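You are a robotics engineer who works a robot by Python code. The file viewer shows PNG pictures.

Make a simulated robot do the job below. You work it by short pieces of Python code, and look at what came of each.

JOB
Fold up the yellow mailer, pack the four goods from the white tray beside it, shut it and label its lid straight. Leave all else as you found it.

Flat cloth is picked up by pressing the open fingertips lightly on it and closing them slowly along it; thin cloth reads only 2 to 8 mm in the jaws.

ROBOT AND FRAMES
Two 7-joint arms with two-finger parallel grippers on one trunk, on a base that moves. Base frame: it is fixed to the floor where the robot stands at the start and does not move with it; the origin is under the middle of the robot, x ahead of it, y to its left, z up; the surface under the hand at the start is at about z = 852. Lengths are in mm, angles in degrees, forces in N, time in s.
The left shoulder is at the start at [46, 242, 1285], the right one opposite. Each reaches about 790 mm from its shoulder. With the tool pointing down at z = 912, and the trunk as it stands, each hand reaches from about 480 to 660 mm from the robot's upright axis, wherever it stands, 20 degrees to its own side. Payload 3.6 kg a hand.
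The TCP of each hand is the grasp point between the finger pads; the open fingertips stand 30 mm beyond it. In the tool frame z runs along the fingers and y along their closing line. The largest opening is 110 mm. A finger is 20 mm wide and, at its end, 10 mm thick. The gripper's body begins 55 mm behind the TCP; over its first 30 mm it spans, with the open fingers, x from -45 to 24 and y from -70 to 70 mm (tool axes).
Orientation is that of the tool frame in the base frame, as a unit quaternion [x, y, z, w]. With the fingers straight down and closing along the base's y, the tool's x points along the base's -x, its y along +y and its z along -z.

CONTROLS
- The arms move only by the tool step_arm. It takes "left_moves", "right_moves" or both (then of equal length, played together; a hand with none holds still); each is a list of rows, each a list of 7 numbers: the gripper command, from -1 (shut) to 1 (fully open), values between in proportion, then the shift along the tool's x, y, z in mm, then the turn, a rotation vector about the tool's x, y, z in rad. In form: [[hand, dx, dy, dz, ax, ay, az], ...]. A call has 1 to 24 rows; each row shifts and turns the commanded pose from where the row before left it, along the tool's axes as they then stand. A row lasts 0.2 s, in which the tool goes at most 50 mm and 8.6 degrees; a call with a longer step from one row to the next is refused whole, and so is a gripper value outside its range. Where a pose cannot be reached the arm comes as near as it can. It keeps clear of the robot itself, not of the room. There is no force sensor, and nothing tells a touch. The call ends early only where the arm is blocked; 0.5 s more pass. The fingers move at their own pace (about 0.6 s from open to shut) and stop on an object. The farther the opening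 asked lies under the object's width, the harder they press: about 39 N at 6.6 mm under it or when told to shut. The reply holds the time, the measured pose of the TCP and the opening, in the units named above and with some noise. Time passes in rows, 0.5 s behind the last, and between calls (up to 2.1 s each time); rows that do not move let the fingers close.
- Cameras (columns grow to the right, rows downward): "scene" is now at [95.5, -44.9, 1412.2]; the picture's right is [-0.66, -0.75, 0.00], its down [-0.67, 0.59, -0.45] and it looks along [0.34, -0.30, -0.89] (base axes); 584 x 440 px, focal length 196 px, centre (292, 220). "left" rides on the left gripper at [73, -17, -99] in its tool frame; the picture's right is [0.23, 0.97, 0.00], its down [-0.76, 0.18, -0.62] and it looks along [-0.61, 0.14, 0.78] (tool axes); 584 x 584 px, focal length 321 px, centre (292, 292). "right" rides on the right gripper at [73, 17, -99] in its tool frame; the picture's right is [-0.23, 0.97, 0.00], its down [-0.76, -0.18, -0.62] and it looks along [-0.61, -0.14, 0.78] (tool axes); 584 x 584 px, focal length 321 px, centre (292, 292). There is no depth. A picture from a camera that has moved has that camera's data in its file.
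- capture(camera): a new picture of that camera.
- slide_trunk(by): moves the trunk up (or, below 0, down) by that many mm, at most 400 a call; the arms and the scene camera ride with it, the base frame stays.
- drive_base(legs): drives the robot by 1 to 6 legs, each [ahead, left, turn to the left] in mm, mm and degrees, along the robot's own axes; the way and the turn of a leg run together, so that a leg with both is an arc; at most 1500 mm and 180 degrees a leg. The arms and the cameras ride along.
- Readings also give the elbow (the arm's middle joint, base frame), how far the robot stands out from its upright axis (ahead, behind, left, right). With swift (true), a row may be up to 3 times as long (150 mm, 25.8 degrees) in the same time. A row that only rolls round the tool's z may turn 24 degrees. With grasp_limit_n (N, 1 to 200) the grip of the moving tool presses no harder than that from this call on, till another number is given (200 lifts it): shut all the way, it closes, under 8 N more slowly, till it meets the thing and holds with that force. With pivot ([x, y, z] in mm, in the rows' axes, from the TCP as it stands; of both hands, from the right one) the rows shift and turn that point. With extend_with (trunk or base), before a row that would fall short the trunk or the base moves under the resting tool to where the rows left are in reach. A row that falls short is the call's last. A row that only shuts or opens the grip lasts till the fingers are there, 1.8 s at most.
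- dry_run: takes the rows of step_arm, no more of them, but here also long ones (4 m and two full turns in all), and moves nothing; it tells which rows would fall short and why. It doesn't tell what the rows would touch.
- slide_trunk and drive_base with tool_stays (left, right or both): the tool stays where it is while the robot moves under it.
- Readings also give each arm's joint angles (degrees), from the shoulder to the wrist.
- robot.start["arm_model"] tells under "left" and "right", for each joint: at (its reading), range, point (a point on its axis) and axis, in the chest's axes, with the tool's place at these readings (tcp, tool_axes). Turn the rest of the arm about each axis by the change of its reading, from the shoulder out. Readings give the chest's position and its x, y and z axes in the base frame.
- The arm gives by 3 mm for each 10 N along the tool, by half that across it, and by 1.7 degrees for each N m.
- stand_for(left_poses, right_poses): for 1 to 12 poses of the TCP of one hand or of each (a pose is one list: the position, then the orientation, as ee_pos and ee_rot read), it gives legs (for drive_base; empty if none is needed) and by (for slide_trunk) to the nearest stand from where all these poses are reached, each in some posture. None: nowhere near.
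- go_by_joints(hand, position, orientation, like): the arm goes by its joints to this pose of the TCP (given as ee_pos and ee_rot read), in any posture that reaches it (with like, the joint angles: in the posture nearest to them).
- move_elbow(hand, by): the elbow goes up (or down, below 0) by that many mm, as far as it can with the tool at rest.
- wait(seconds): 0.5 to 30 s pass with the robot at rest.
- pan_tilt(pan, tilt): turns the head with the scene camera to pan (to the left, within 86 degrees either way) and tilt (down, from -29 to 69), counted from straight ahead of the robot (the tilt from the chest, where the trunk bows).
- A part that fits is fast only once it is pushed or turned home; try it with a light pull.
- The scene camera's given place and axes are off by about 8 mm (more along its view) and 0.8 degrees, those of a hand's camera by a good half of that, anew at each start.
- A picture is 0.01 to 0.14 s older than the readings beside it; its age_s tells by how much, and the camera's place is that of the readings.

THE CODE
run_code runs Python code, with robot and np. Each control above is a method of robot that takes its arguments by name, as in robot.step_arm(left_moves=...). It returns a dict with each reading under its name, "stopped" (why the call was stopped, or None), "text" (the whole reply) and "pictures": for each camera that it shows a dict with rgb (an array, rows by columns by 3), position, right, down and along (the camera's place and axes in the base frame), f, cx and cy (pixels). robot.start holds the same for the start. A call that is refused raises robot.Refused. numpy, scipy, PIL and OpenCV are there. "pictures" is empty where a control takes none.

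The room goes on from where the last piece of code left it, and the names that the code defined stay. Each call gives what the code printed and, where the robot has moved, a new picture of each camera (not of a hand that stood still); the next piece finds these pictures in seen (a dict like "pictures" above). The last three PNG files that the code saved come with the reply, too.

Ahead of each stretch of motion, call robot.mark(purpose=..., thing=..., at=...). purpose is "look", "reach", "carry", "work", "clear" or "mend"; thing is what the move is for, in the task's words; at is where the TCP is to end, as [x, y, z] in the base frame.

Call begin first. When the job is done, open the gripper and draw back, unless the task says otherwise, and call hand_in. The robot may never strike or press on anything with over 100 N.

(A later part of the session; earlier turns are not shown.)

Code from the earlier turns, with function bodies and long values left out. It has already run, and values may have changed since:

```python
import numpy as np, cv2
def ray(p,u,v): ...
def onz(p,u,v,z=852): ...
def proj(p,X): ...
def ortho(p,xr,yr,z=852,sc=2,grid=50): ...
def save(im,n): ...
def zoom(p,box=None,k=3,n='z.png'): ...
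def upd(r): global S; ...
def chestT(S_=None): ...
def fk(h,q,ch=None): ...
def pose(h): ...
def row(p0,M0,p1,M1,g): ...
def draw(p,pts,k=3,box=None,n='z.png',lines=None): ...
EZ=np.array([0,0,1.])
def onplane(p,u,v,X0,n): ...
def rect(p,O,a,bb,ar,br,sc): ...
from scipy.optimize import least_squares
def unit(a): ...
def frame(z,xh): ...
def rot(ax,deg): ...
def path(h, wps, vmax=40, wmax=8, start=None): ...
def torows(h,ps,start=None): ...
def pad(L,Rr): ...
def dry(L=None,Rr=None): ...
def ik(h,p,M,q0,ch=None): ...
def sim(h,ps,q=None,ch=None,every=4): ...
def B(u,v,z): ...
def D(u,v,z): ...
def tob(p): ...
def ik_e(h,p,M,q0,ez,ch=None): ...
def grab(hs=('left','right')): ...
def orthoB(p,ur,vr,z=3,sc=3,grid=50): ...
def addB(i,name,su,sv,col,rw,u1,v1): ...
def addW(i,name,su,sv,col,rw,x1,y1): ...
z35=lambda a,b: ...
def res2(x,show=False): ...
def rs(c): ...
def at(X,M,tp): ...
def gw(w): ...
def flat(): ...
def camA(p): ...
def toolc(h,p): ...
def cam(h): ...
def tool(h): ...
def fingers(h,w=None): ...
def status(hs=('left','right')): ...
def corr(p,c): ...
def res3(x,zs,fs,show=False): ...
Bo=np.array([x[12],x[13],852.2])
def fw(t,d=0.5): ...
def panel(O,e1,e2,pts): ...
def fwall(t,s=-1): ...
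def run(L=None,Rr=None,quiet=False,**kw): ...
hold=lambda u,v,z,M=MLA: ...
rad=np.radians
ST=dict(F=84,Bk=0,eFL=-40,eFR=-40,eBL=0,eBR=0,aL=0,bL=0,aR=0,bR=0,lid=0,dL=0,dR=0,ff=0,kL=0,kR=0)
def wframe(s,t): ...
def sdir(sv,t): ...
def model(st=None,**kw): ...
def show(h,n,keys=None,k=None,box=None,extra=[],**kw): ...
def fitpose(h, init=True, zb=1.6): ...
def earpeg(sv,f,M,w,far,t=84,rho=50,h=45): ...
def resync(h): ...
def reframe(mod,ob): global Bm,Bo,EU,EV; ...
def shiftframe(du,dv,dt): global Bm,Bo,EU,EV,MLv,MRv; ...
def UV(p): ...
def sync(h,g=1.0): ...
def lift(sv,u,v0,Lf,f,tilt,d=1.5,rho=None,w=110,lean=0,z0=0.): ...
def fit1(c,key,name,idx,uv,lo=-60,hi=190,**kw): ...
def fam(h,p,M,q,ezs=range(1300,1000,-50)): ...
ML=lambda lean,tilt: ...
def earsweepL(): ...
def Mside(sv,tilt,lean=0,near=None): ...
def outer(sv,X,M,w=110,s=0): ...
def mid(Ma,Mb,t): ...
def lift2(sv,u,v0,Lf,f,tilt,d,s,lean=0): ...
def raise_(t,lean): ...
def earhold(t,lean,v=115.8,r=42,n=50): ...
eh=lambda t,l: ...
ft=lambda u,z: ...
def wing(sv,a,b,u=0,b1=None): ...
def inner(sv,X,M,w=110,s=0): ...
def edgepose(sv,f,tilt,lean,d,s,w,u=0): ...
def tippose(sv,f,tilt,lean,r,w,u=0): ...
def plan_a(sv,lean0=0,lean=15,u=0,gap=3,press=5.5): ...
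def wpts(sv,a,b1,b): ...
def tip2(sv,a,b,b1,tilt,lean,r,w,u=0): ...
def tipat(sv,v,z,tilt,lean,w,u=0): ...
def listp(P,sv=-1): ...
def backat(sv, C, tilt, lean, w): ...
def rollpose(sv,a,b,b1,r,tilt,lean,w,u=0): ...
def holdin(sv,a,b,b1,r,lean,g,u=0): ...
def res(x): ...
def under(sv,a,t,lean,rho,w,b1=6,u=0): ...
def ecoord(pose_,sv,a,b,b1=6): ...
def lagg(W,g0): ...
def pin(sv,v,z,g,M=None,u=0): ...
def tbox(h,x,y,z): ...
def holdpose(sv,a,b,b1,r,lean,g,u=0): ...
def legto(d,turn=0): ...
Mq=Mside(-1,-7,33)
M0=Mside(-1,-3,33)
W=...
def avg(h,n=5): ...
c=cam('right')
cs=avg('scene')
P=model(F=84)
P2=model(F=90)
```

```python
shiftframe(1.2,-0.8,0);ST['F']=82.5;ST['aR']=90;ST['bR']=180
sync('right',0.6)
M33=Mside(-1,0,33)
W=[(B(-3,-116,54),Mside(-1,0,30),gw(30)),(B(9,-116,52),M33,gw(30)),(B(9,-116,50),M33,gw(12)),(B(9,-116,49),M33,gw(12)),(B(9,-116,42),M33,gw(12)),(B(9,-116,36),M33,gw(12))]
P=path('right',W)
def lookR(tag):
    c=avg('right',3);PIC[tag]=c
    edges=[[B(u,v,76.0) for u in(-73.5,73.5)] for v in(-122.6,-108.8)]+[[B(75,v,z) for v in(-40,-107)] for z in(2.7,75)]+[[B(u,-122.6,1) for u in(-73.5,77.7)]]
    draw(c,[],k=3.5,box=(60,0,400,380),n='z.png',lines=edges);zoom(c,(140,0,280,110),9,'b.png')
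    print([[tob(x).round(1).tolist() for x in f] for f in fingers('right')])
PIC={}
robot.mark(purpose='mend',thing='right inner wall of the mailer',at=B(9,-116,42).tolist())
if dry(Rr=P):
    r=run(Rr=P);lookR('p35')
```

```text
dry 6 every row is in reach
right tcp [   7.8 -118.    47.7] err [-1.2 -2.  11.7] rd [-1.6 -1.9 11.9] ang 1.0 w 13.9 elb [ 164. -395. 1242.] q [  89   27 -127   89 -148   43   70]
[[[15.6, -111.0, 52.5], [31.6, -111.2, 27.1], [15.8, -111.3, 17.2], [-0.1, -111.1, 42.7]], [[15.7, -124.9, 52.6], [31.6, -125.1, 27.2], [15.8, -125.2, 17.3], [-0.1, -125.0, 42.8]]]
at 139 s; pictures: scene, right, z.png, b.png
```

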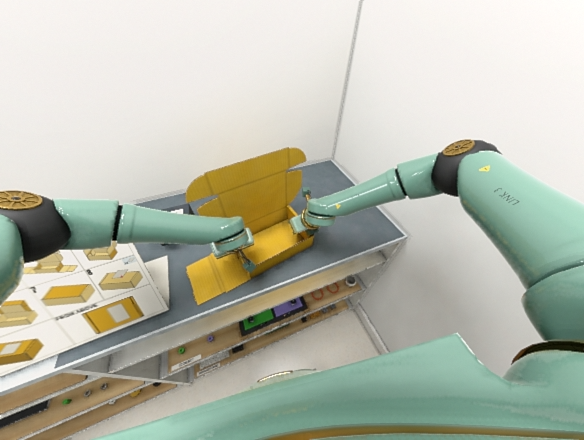

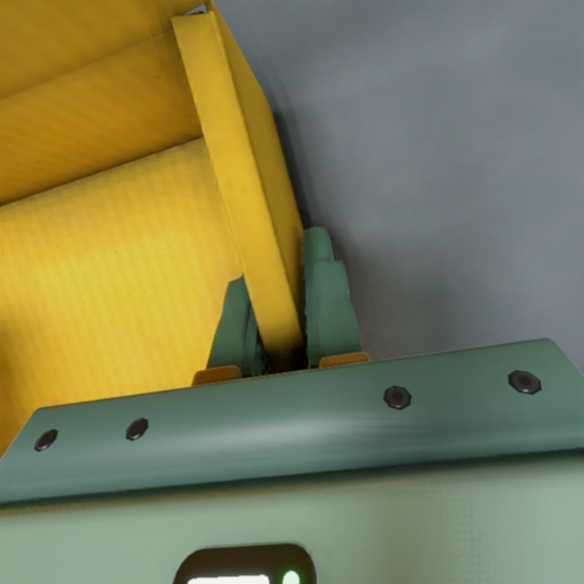

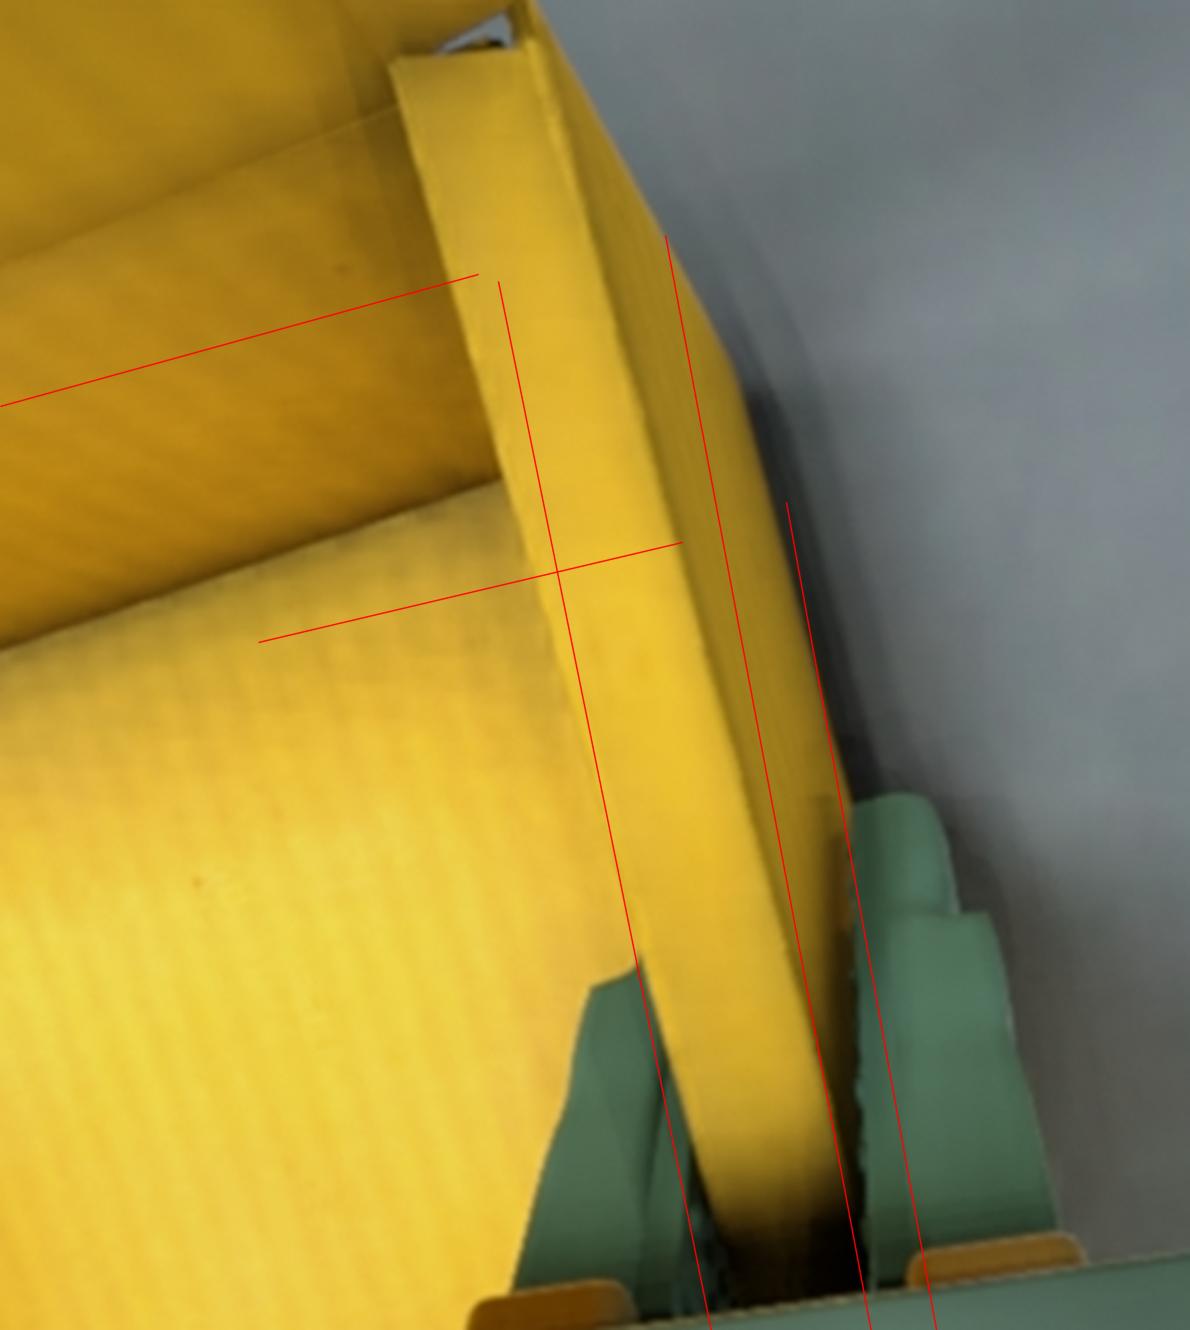

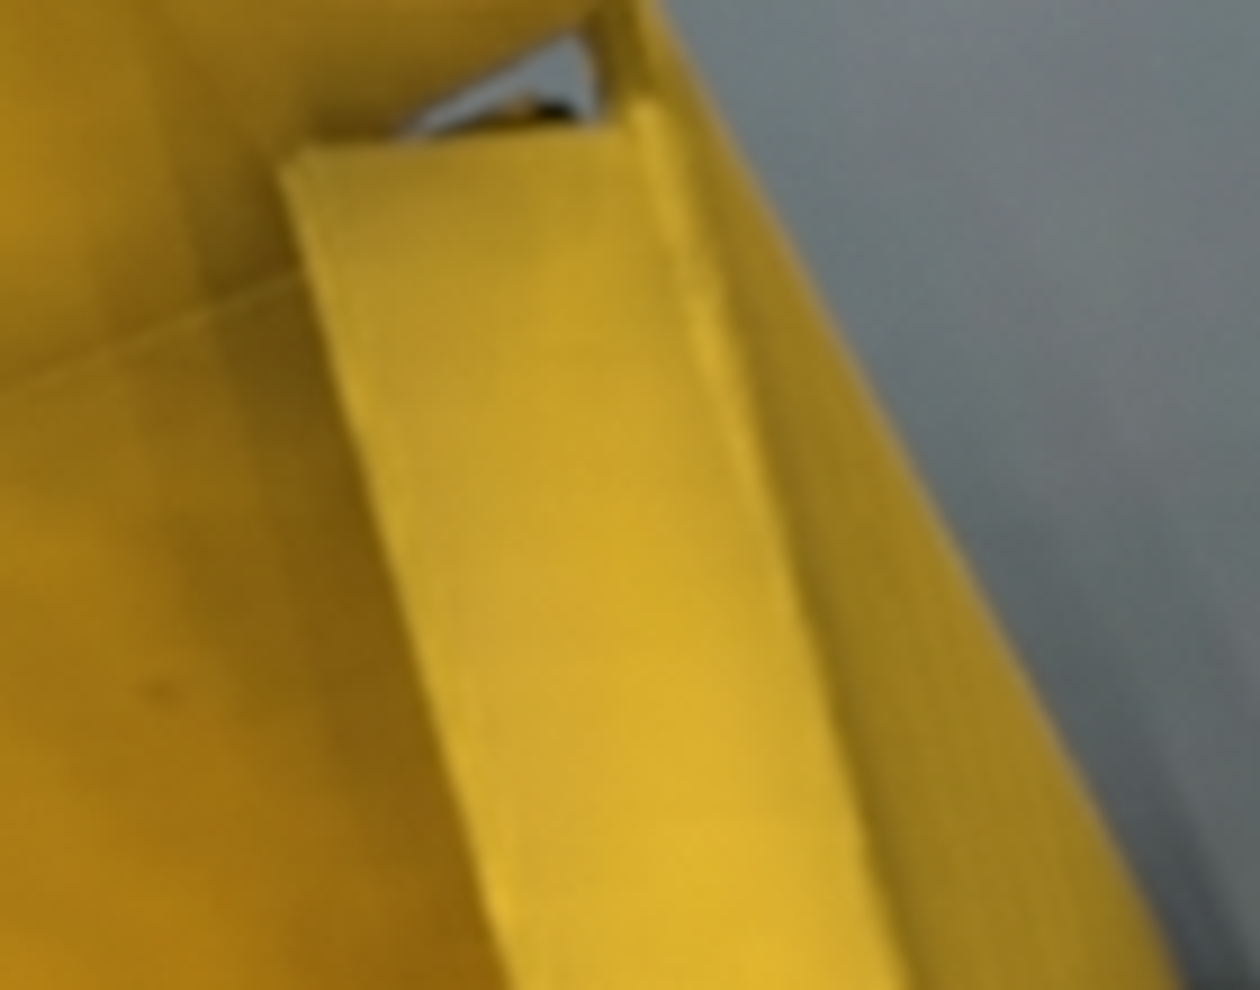

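```python
c=PIC['p35'];cl=avg('left',3)
def fitlines(obs,x0=(0,0,0),extra=None):
    # obs: list of (camera, pixel, kind, value, z): kind 'u' or 'v' = the point lies on the line u=value / v=value at height z
    P=[(tob(onz(c_,px[0],px[1],Bo[2]+z)),k,val) for c_,px,k,val,z in obs]
    def f(x):
        Q=rot(EZ,-x[2]);return [ (Q@(p-np.array([x[0],x[1],0])))[0 if k=='u' else 1]-val for p,k,val in P]
    s=least_squares(f,x0);print('fit',s.x.round(2),'res',s.fun.round(1));return s.x
zz=lambda x,y:(60+x/3.5,y/3.5)
draw(cl,[],k=2.5,box=(0,0,584,420),n='c.png')
obs=[(c,zz(0,651),'u',75,2.7),(c,zz(250,562),'u',75,2.7),(c,zz(498,478),'u',75,2.7),(c,zz(745,400),'v',-122.6,1.3),(c,zz(800,610),'v',-122.6,1.3),(c,zz(848,790),'v',-122.6,1.3)]
x=fitlines(obs)
shiftframe(*x)
show('left','c.png',box=(0,0,584,420),k=2.5);show('scene','a.png',box=(170,130,420,330));status()
```

```text
fit [ 8.01 -3.42  4.73] res [-0.1  0.2 -0.1 -0.1  0.   0. ]
left tcp [ 23.1 121.7  47.4] err [1.5 1.3 6.5] rd [ 2.1 -0.8  5.3] ang 0.6 w 2.0 elb [ 306.  241. 1235.] q [  88   13 -123   88 -146   72  -91]
right tcp [  -9.7 -114.2   47.7] err [-1.4 -1.9 11.7] rd [-1.7 -1.8 11.9] ang 1.0 w 13.9 elb [ 164. -395. 1242.] q [  89   27 -127   89 -148   43   70]
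at 139 s; pictures: c.png, a.png
```

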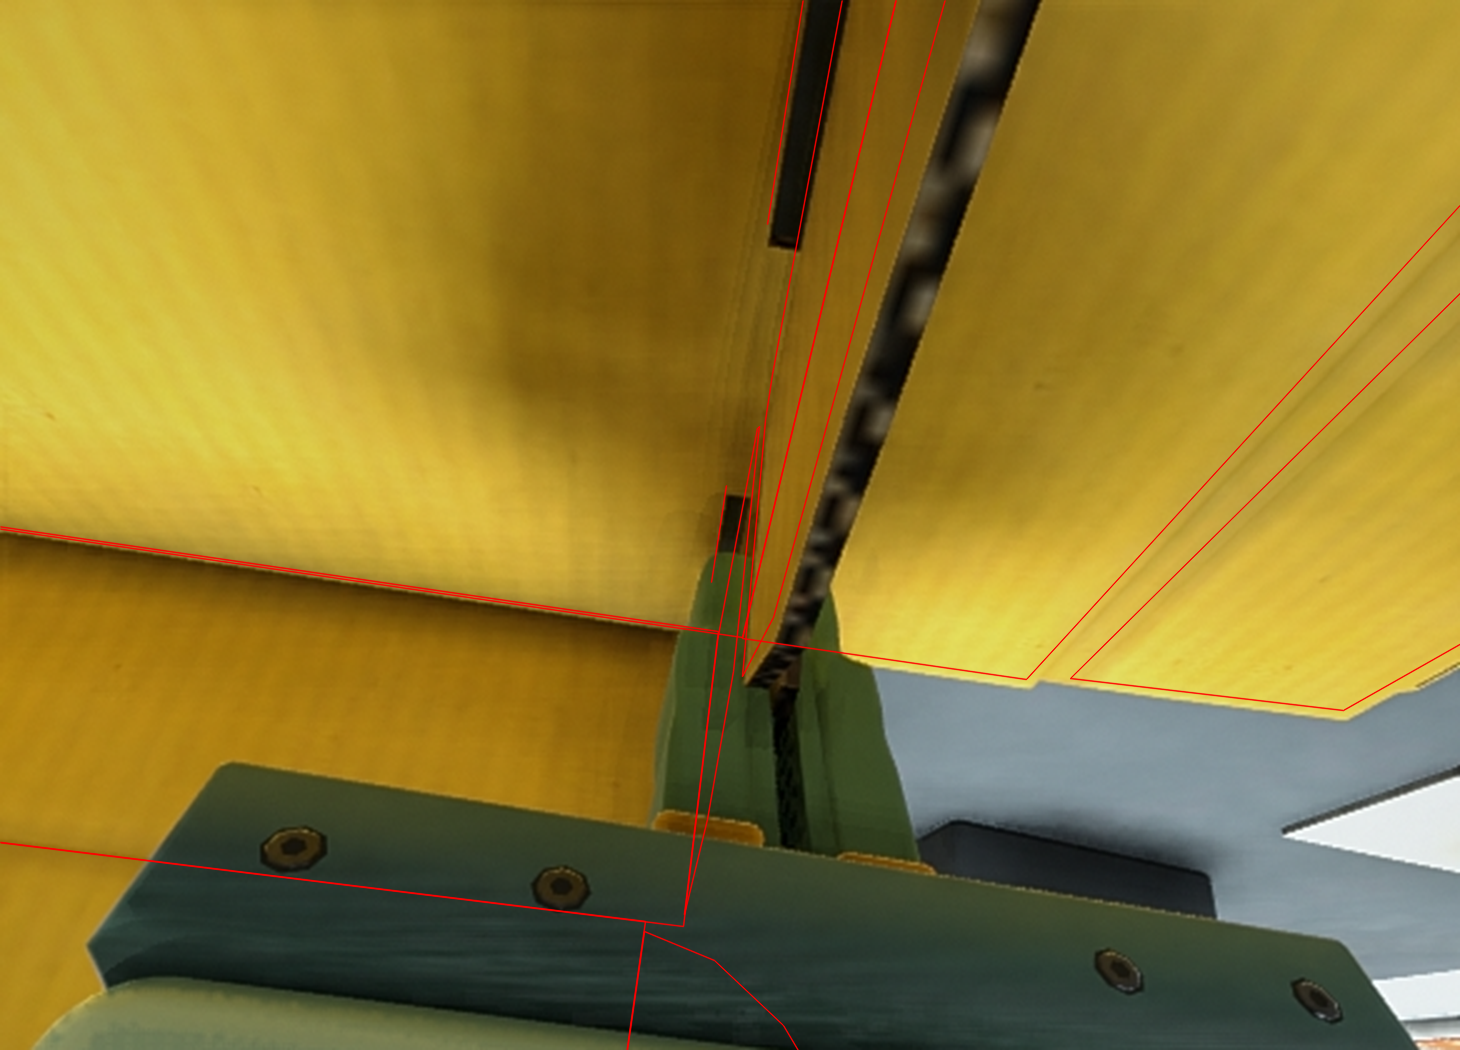

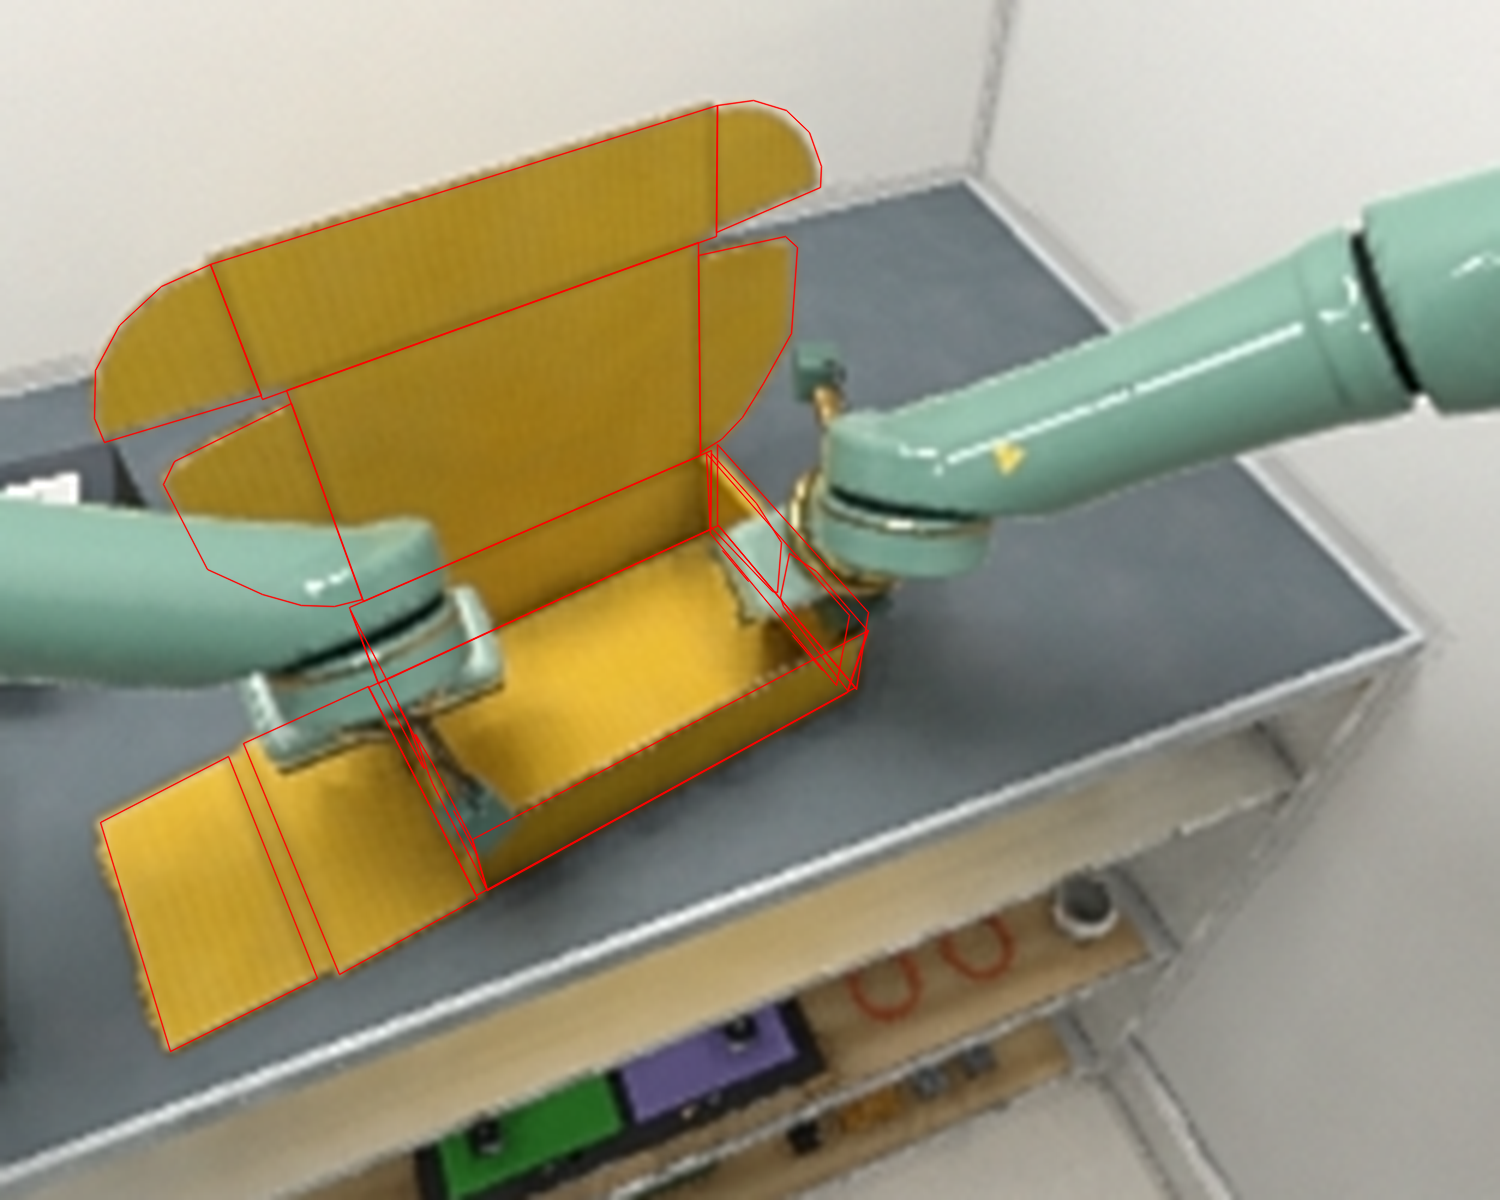

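```python
def palm(sv,t,vtop,zt,w,u=-8.5,lean=33,yaw=0):
    M=rot(EZ,yaw)@Mside(sv,t,lean)
    return (B(u,sv*(vtop-32*np.tan(rad(t))),zt),M,gw(w))
W=[palm(-1,-4,113.0,37,17,yaw=-3),palm(-1,-8,114,37,22,yaw=-1.5),palm(-1,-12,114.8,36,28.5),palm(-1,-12,115,33,28.5),palm(-1,-12,115,29,28.5)]
P=path('right',W);listp(P)
if dry(Rr=P):
    r=run(Rr=P);lookR('p55')
```

```text
[  -8.5 -115.2   37. ] w 17 outer [   7.3 -126.3   12.5] inner [   8.2 -109.4   11.3] cam [  23. -125.  160.]
[  -8.5 -118.5   37. ] w 22 outer [   7.5 -133.3   13.6] inner [   8.  -111.5   10.6] cam [  23. -119.  160.]
[  -8.5 -121.6   36. ] w 28 outer [   7.8 -140.8   14.4] inner [   7.8 -112.9    8.4] cam [  23. -113.  159.]
[  -8.5 -121.8   33. ] w 28 outer [   7.8 -141.    11.4] inner [   7.8 -113.1    5.4] cam [  23. -113.  156.]
[  -8.5 -121.8   29. ] w 28 outer [   7.8 -141.     7.4] inner [   7.8 -113.1    1.4] cam [  23. -113.  152.]
dry 5 every row is in reach
right tcp [ -10.2 -114.8   45.8] err [-1.7  7.  16.8] rd [-2.2  6.  15.8] ang 1.9 w 29.8 elb [ 177. -382. 1247.] q [  90   24 -130   89 -153   50   64]
[[[-2.5, -99.1, 47.6], [13.2, -103.8, 22.5], [-2.7, -105.9, 13.0], [-18.4, -101.2, 38.1]], [[-2.0, -128.4, 53.4], [13.6, -133.1, 28.3], [-2.2, -135.2, 18.8], [-17.9, -130.5, 43.9]]]
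at 140 s; pictures: scene, right, z.png, b.png
```

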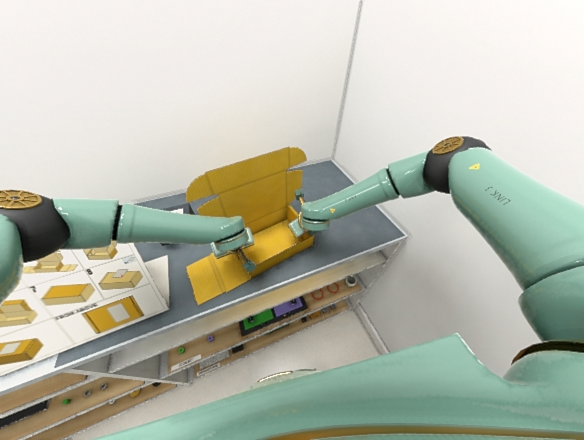

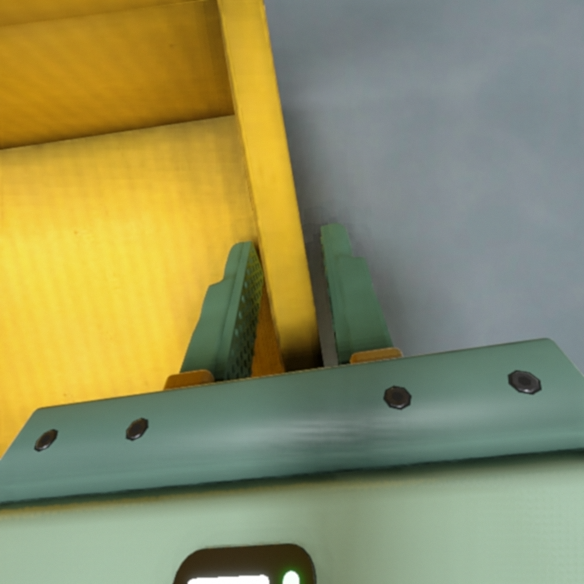

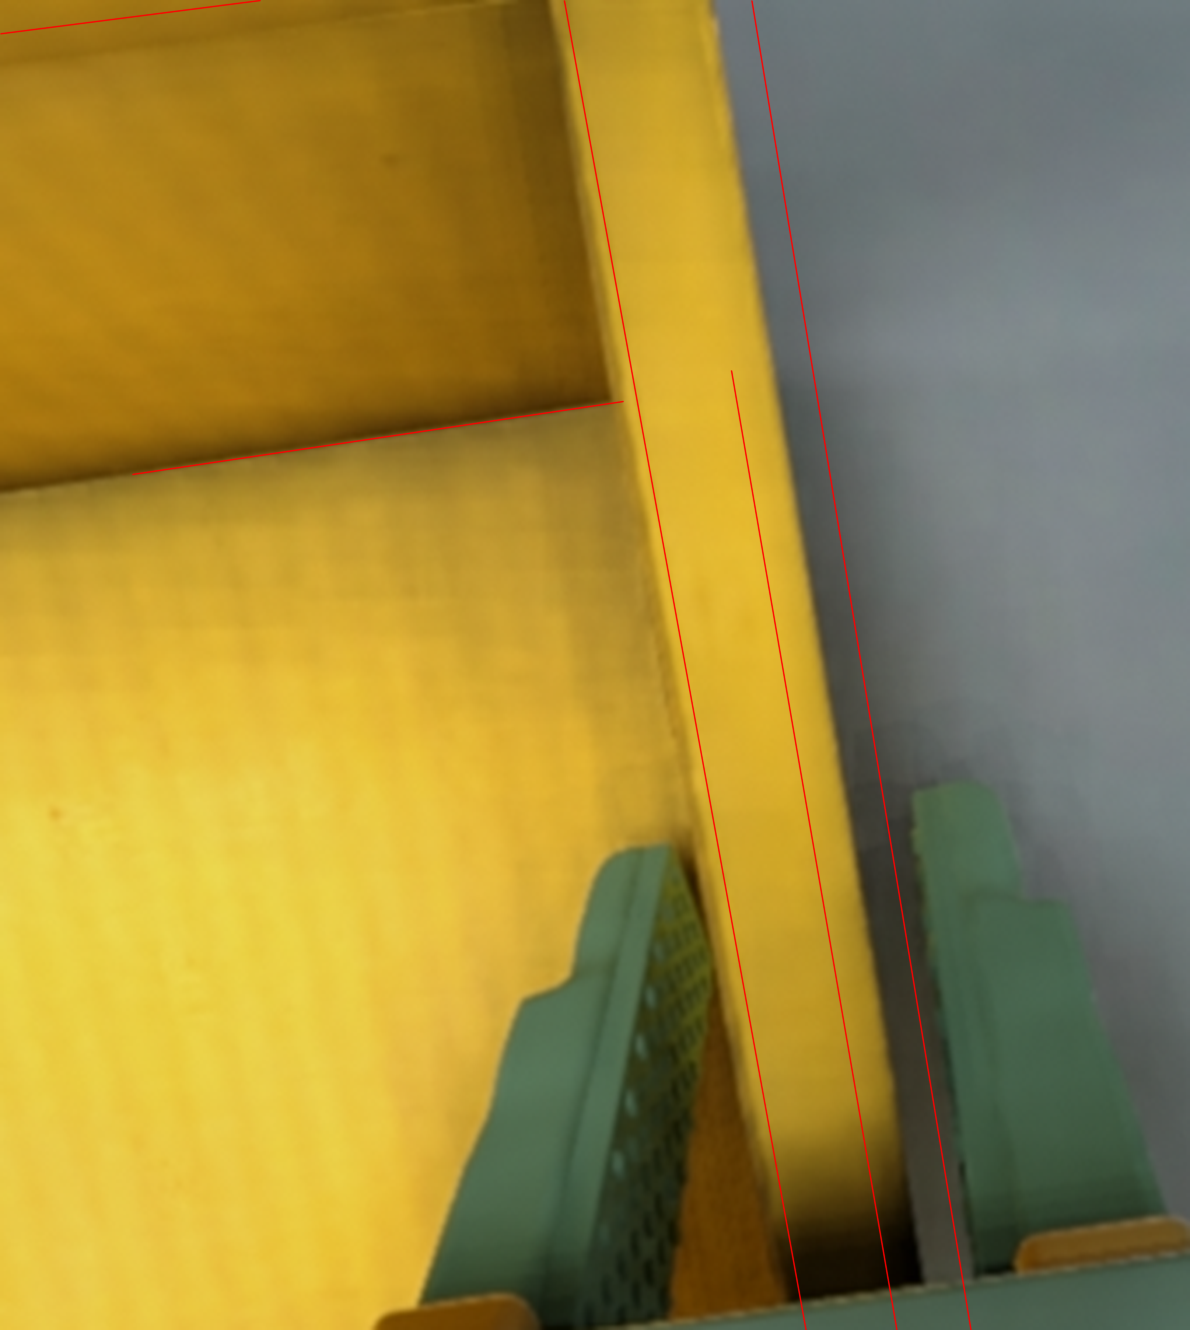

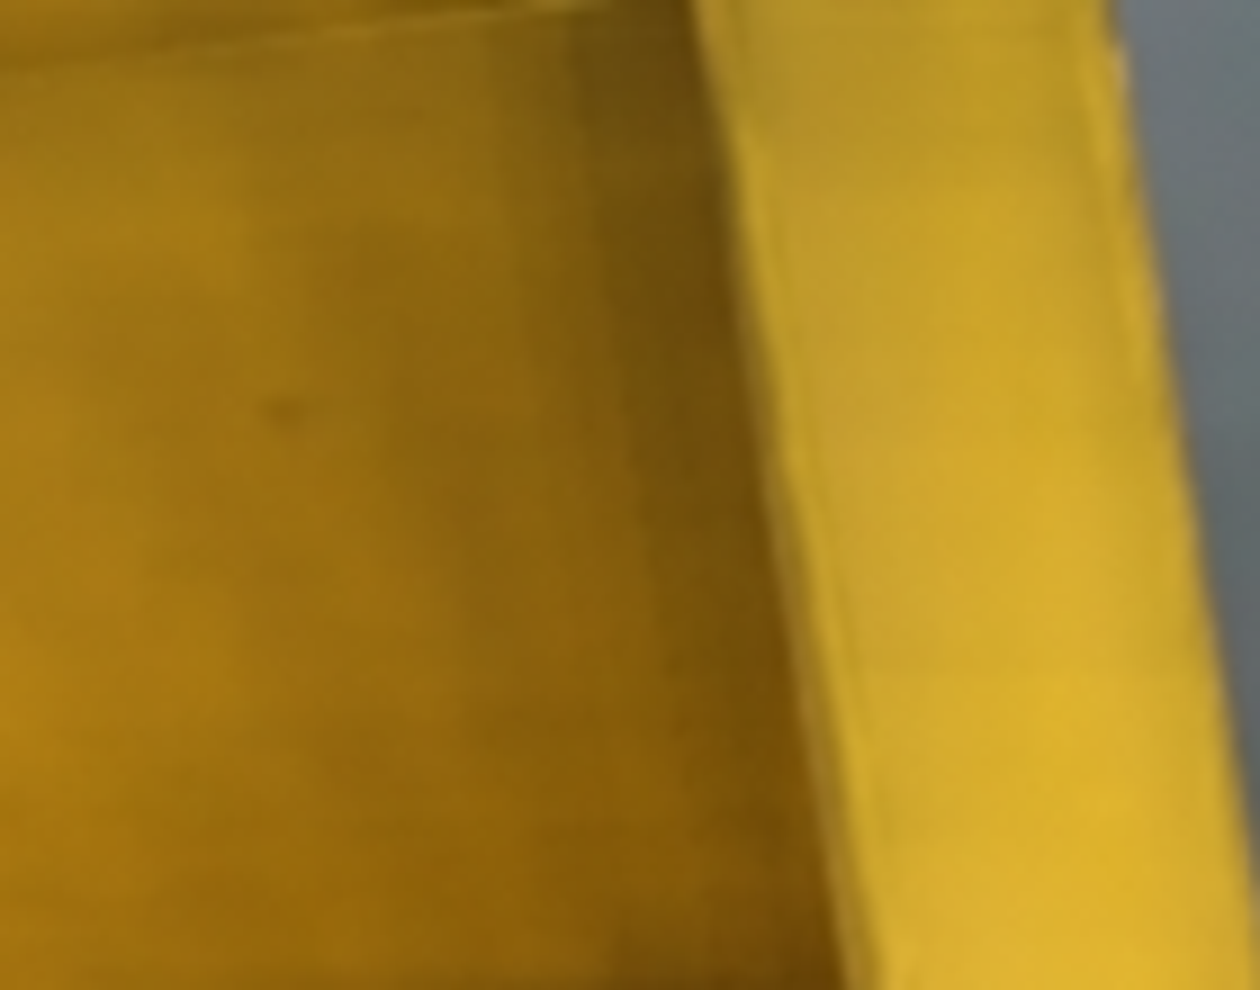

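```python
Mt=Mside(-1,-12,33)
W=[(B(-8.5,-116,40),Mt,gw(28.5)),(B(-8.5,-115.3,49),Mt,-1),(B(-8.5,-115.3,52),Mt,-1),(B(-8.5,-115.3,52),Mt,-1)]
r=run(Rr=path('right',W),grasp_limit_n=18);lookR('sq')
show('scene','a.png',k=14,box=(265,185,335,265),keys=[])
```

```text
right tcp [  -9.6 -115.1   53. ] err [-1.1  0.2  1. ] rd [-1.6 -0.9  0.5] ang 1.0 w 18.2 elb [ 172. -388. 1249.] q [  91   25 -129   92 -156   52   65]
[[[-1.8, -105.2, 56.2], [14.5, -110.0, 31.5], [-1.2, -111.9, 21.6], [-17.4, -107.2, 46.3]], [[-1.7, -123.1, 59.7], [14.5, -127.8, 34.9], [-1.1, -129.8, 25.1], [-17.3, -125.1, 49.8]]]
at 142 s; pictures: scene, right, z.png, b.png, a.png
```

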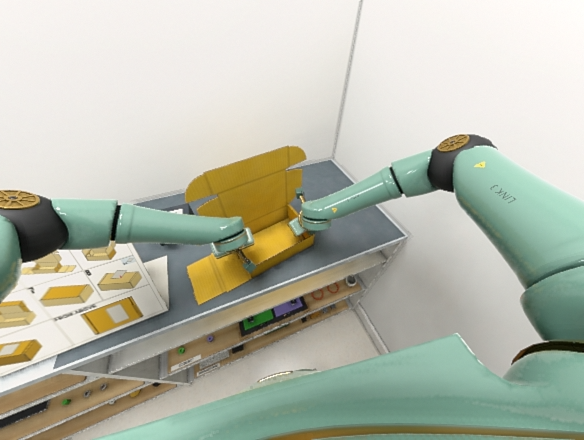

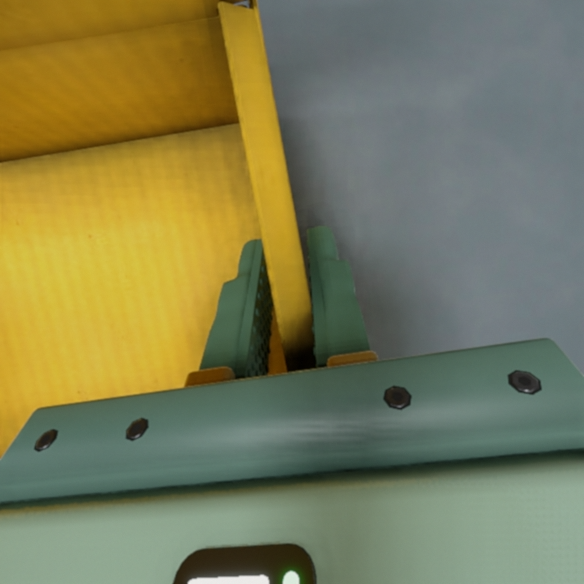

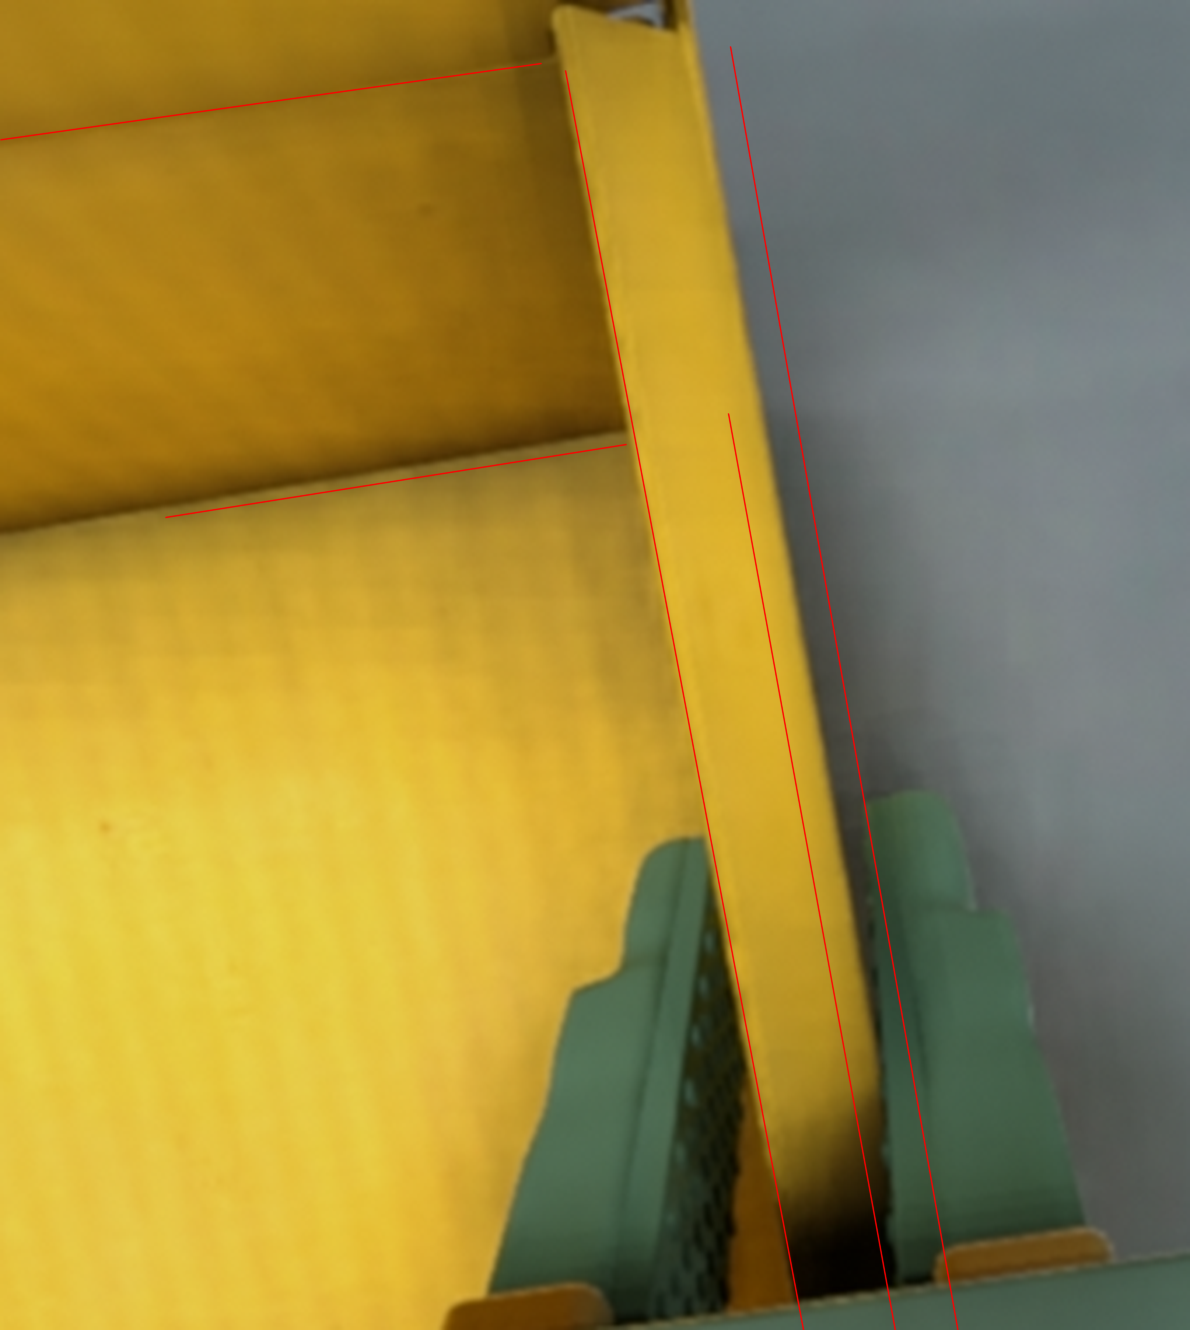

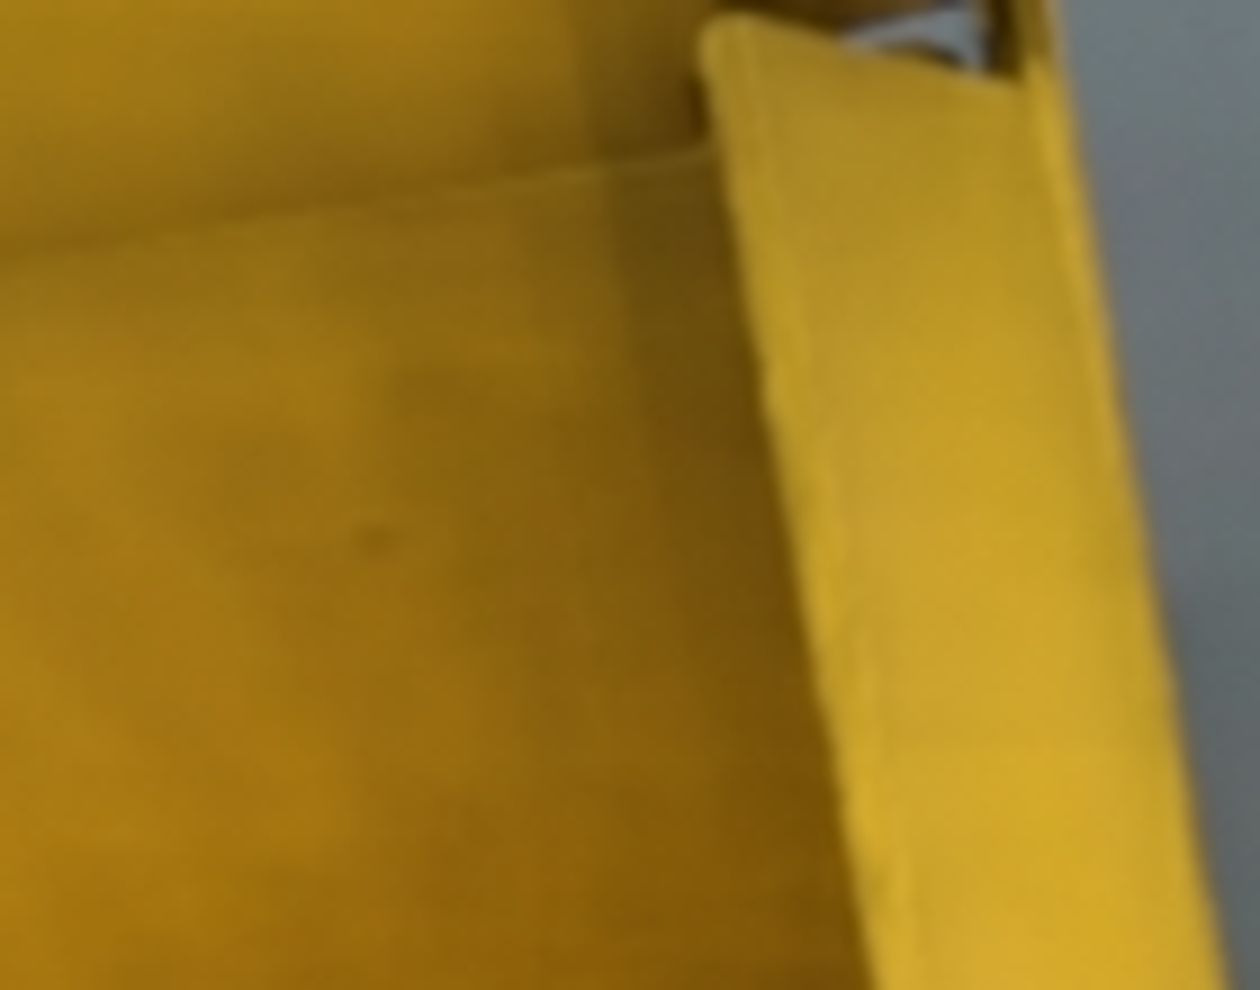

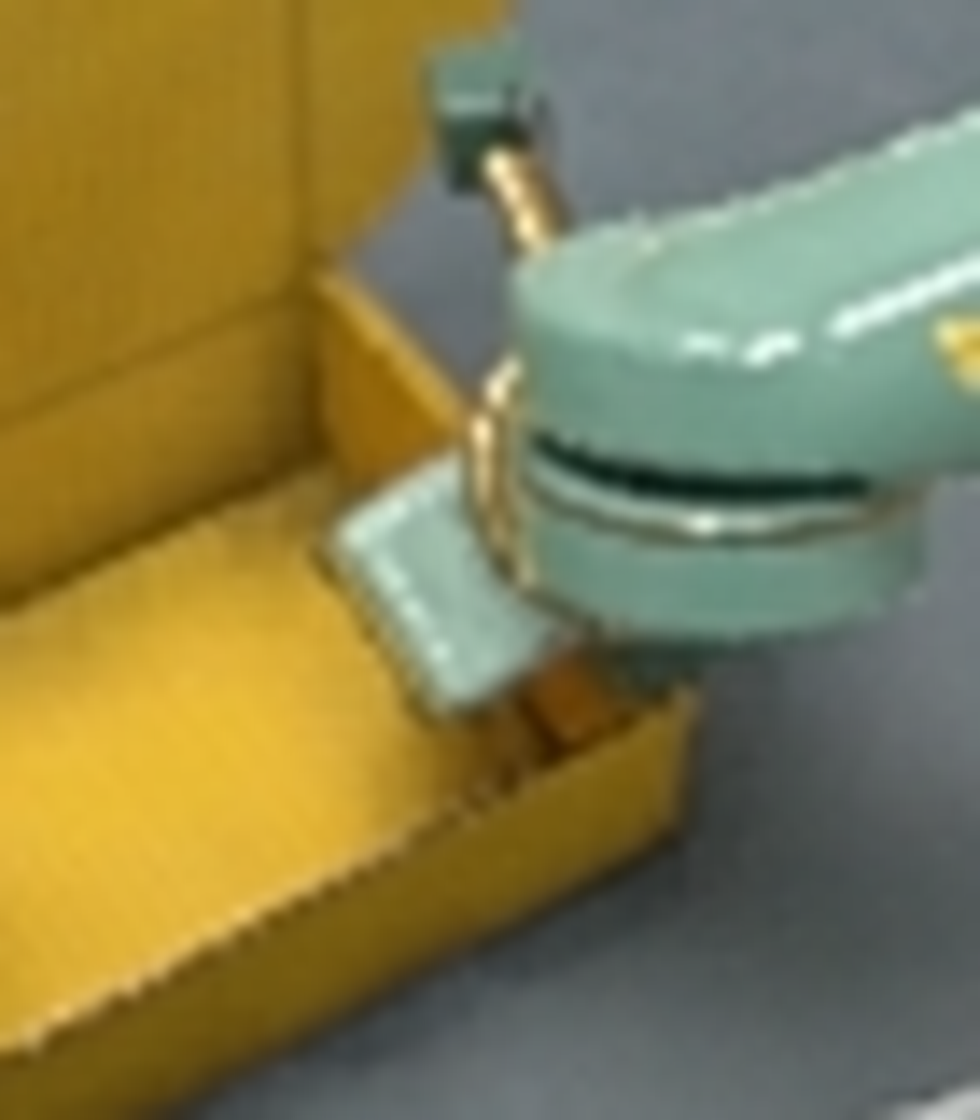

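```python
Mt2=Mside(-1,-12,35)
W=[(B(-8.5,-115.8,z),mid(Mt,Mt2,k),-1) for z,k in((45,.3),(38,.6),(31,1),(26,1))]
P=path('right',W)
if dry(Rr=P):
    r=run(Rr=P,grasp_limit_n=14);lookR('pr')
    show('scene','a.png',k=14,box=(265,185,335,265),keys=[])
```

```text
dry 4 every row is in reach
right tcp [  -8.7 -115.    46.9] err [-0.2  0.8 20.9] rd [-0.5  0.3 20.3] ang 2.2 w 19.5 elb [ 171. -385. 1243.] q [  89   25 -128   90 -156   51   65]
[[[-1.0, -104.4, 50.0], [15.4, -109.1, 25.3], [-0.1, -111.1, 15.4], [-16.6, -106.5, 40.0]], [[-0.8, -123.6, 53.7], [15.6, -128.2, 29.0], [0.0, -130.3, 19.1], [-16.4, -125.7, 43.7]]]
at 144 s; pictures: scene, right, z.png, b.png, a.png
```

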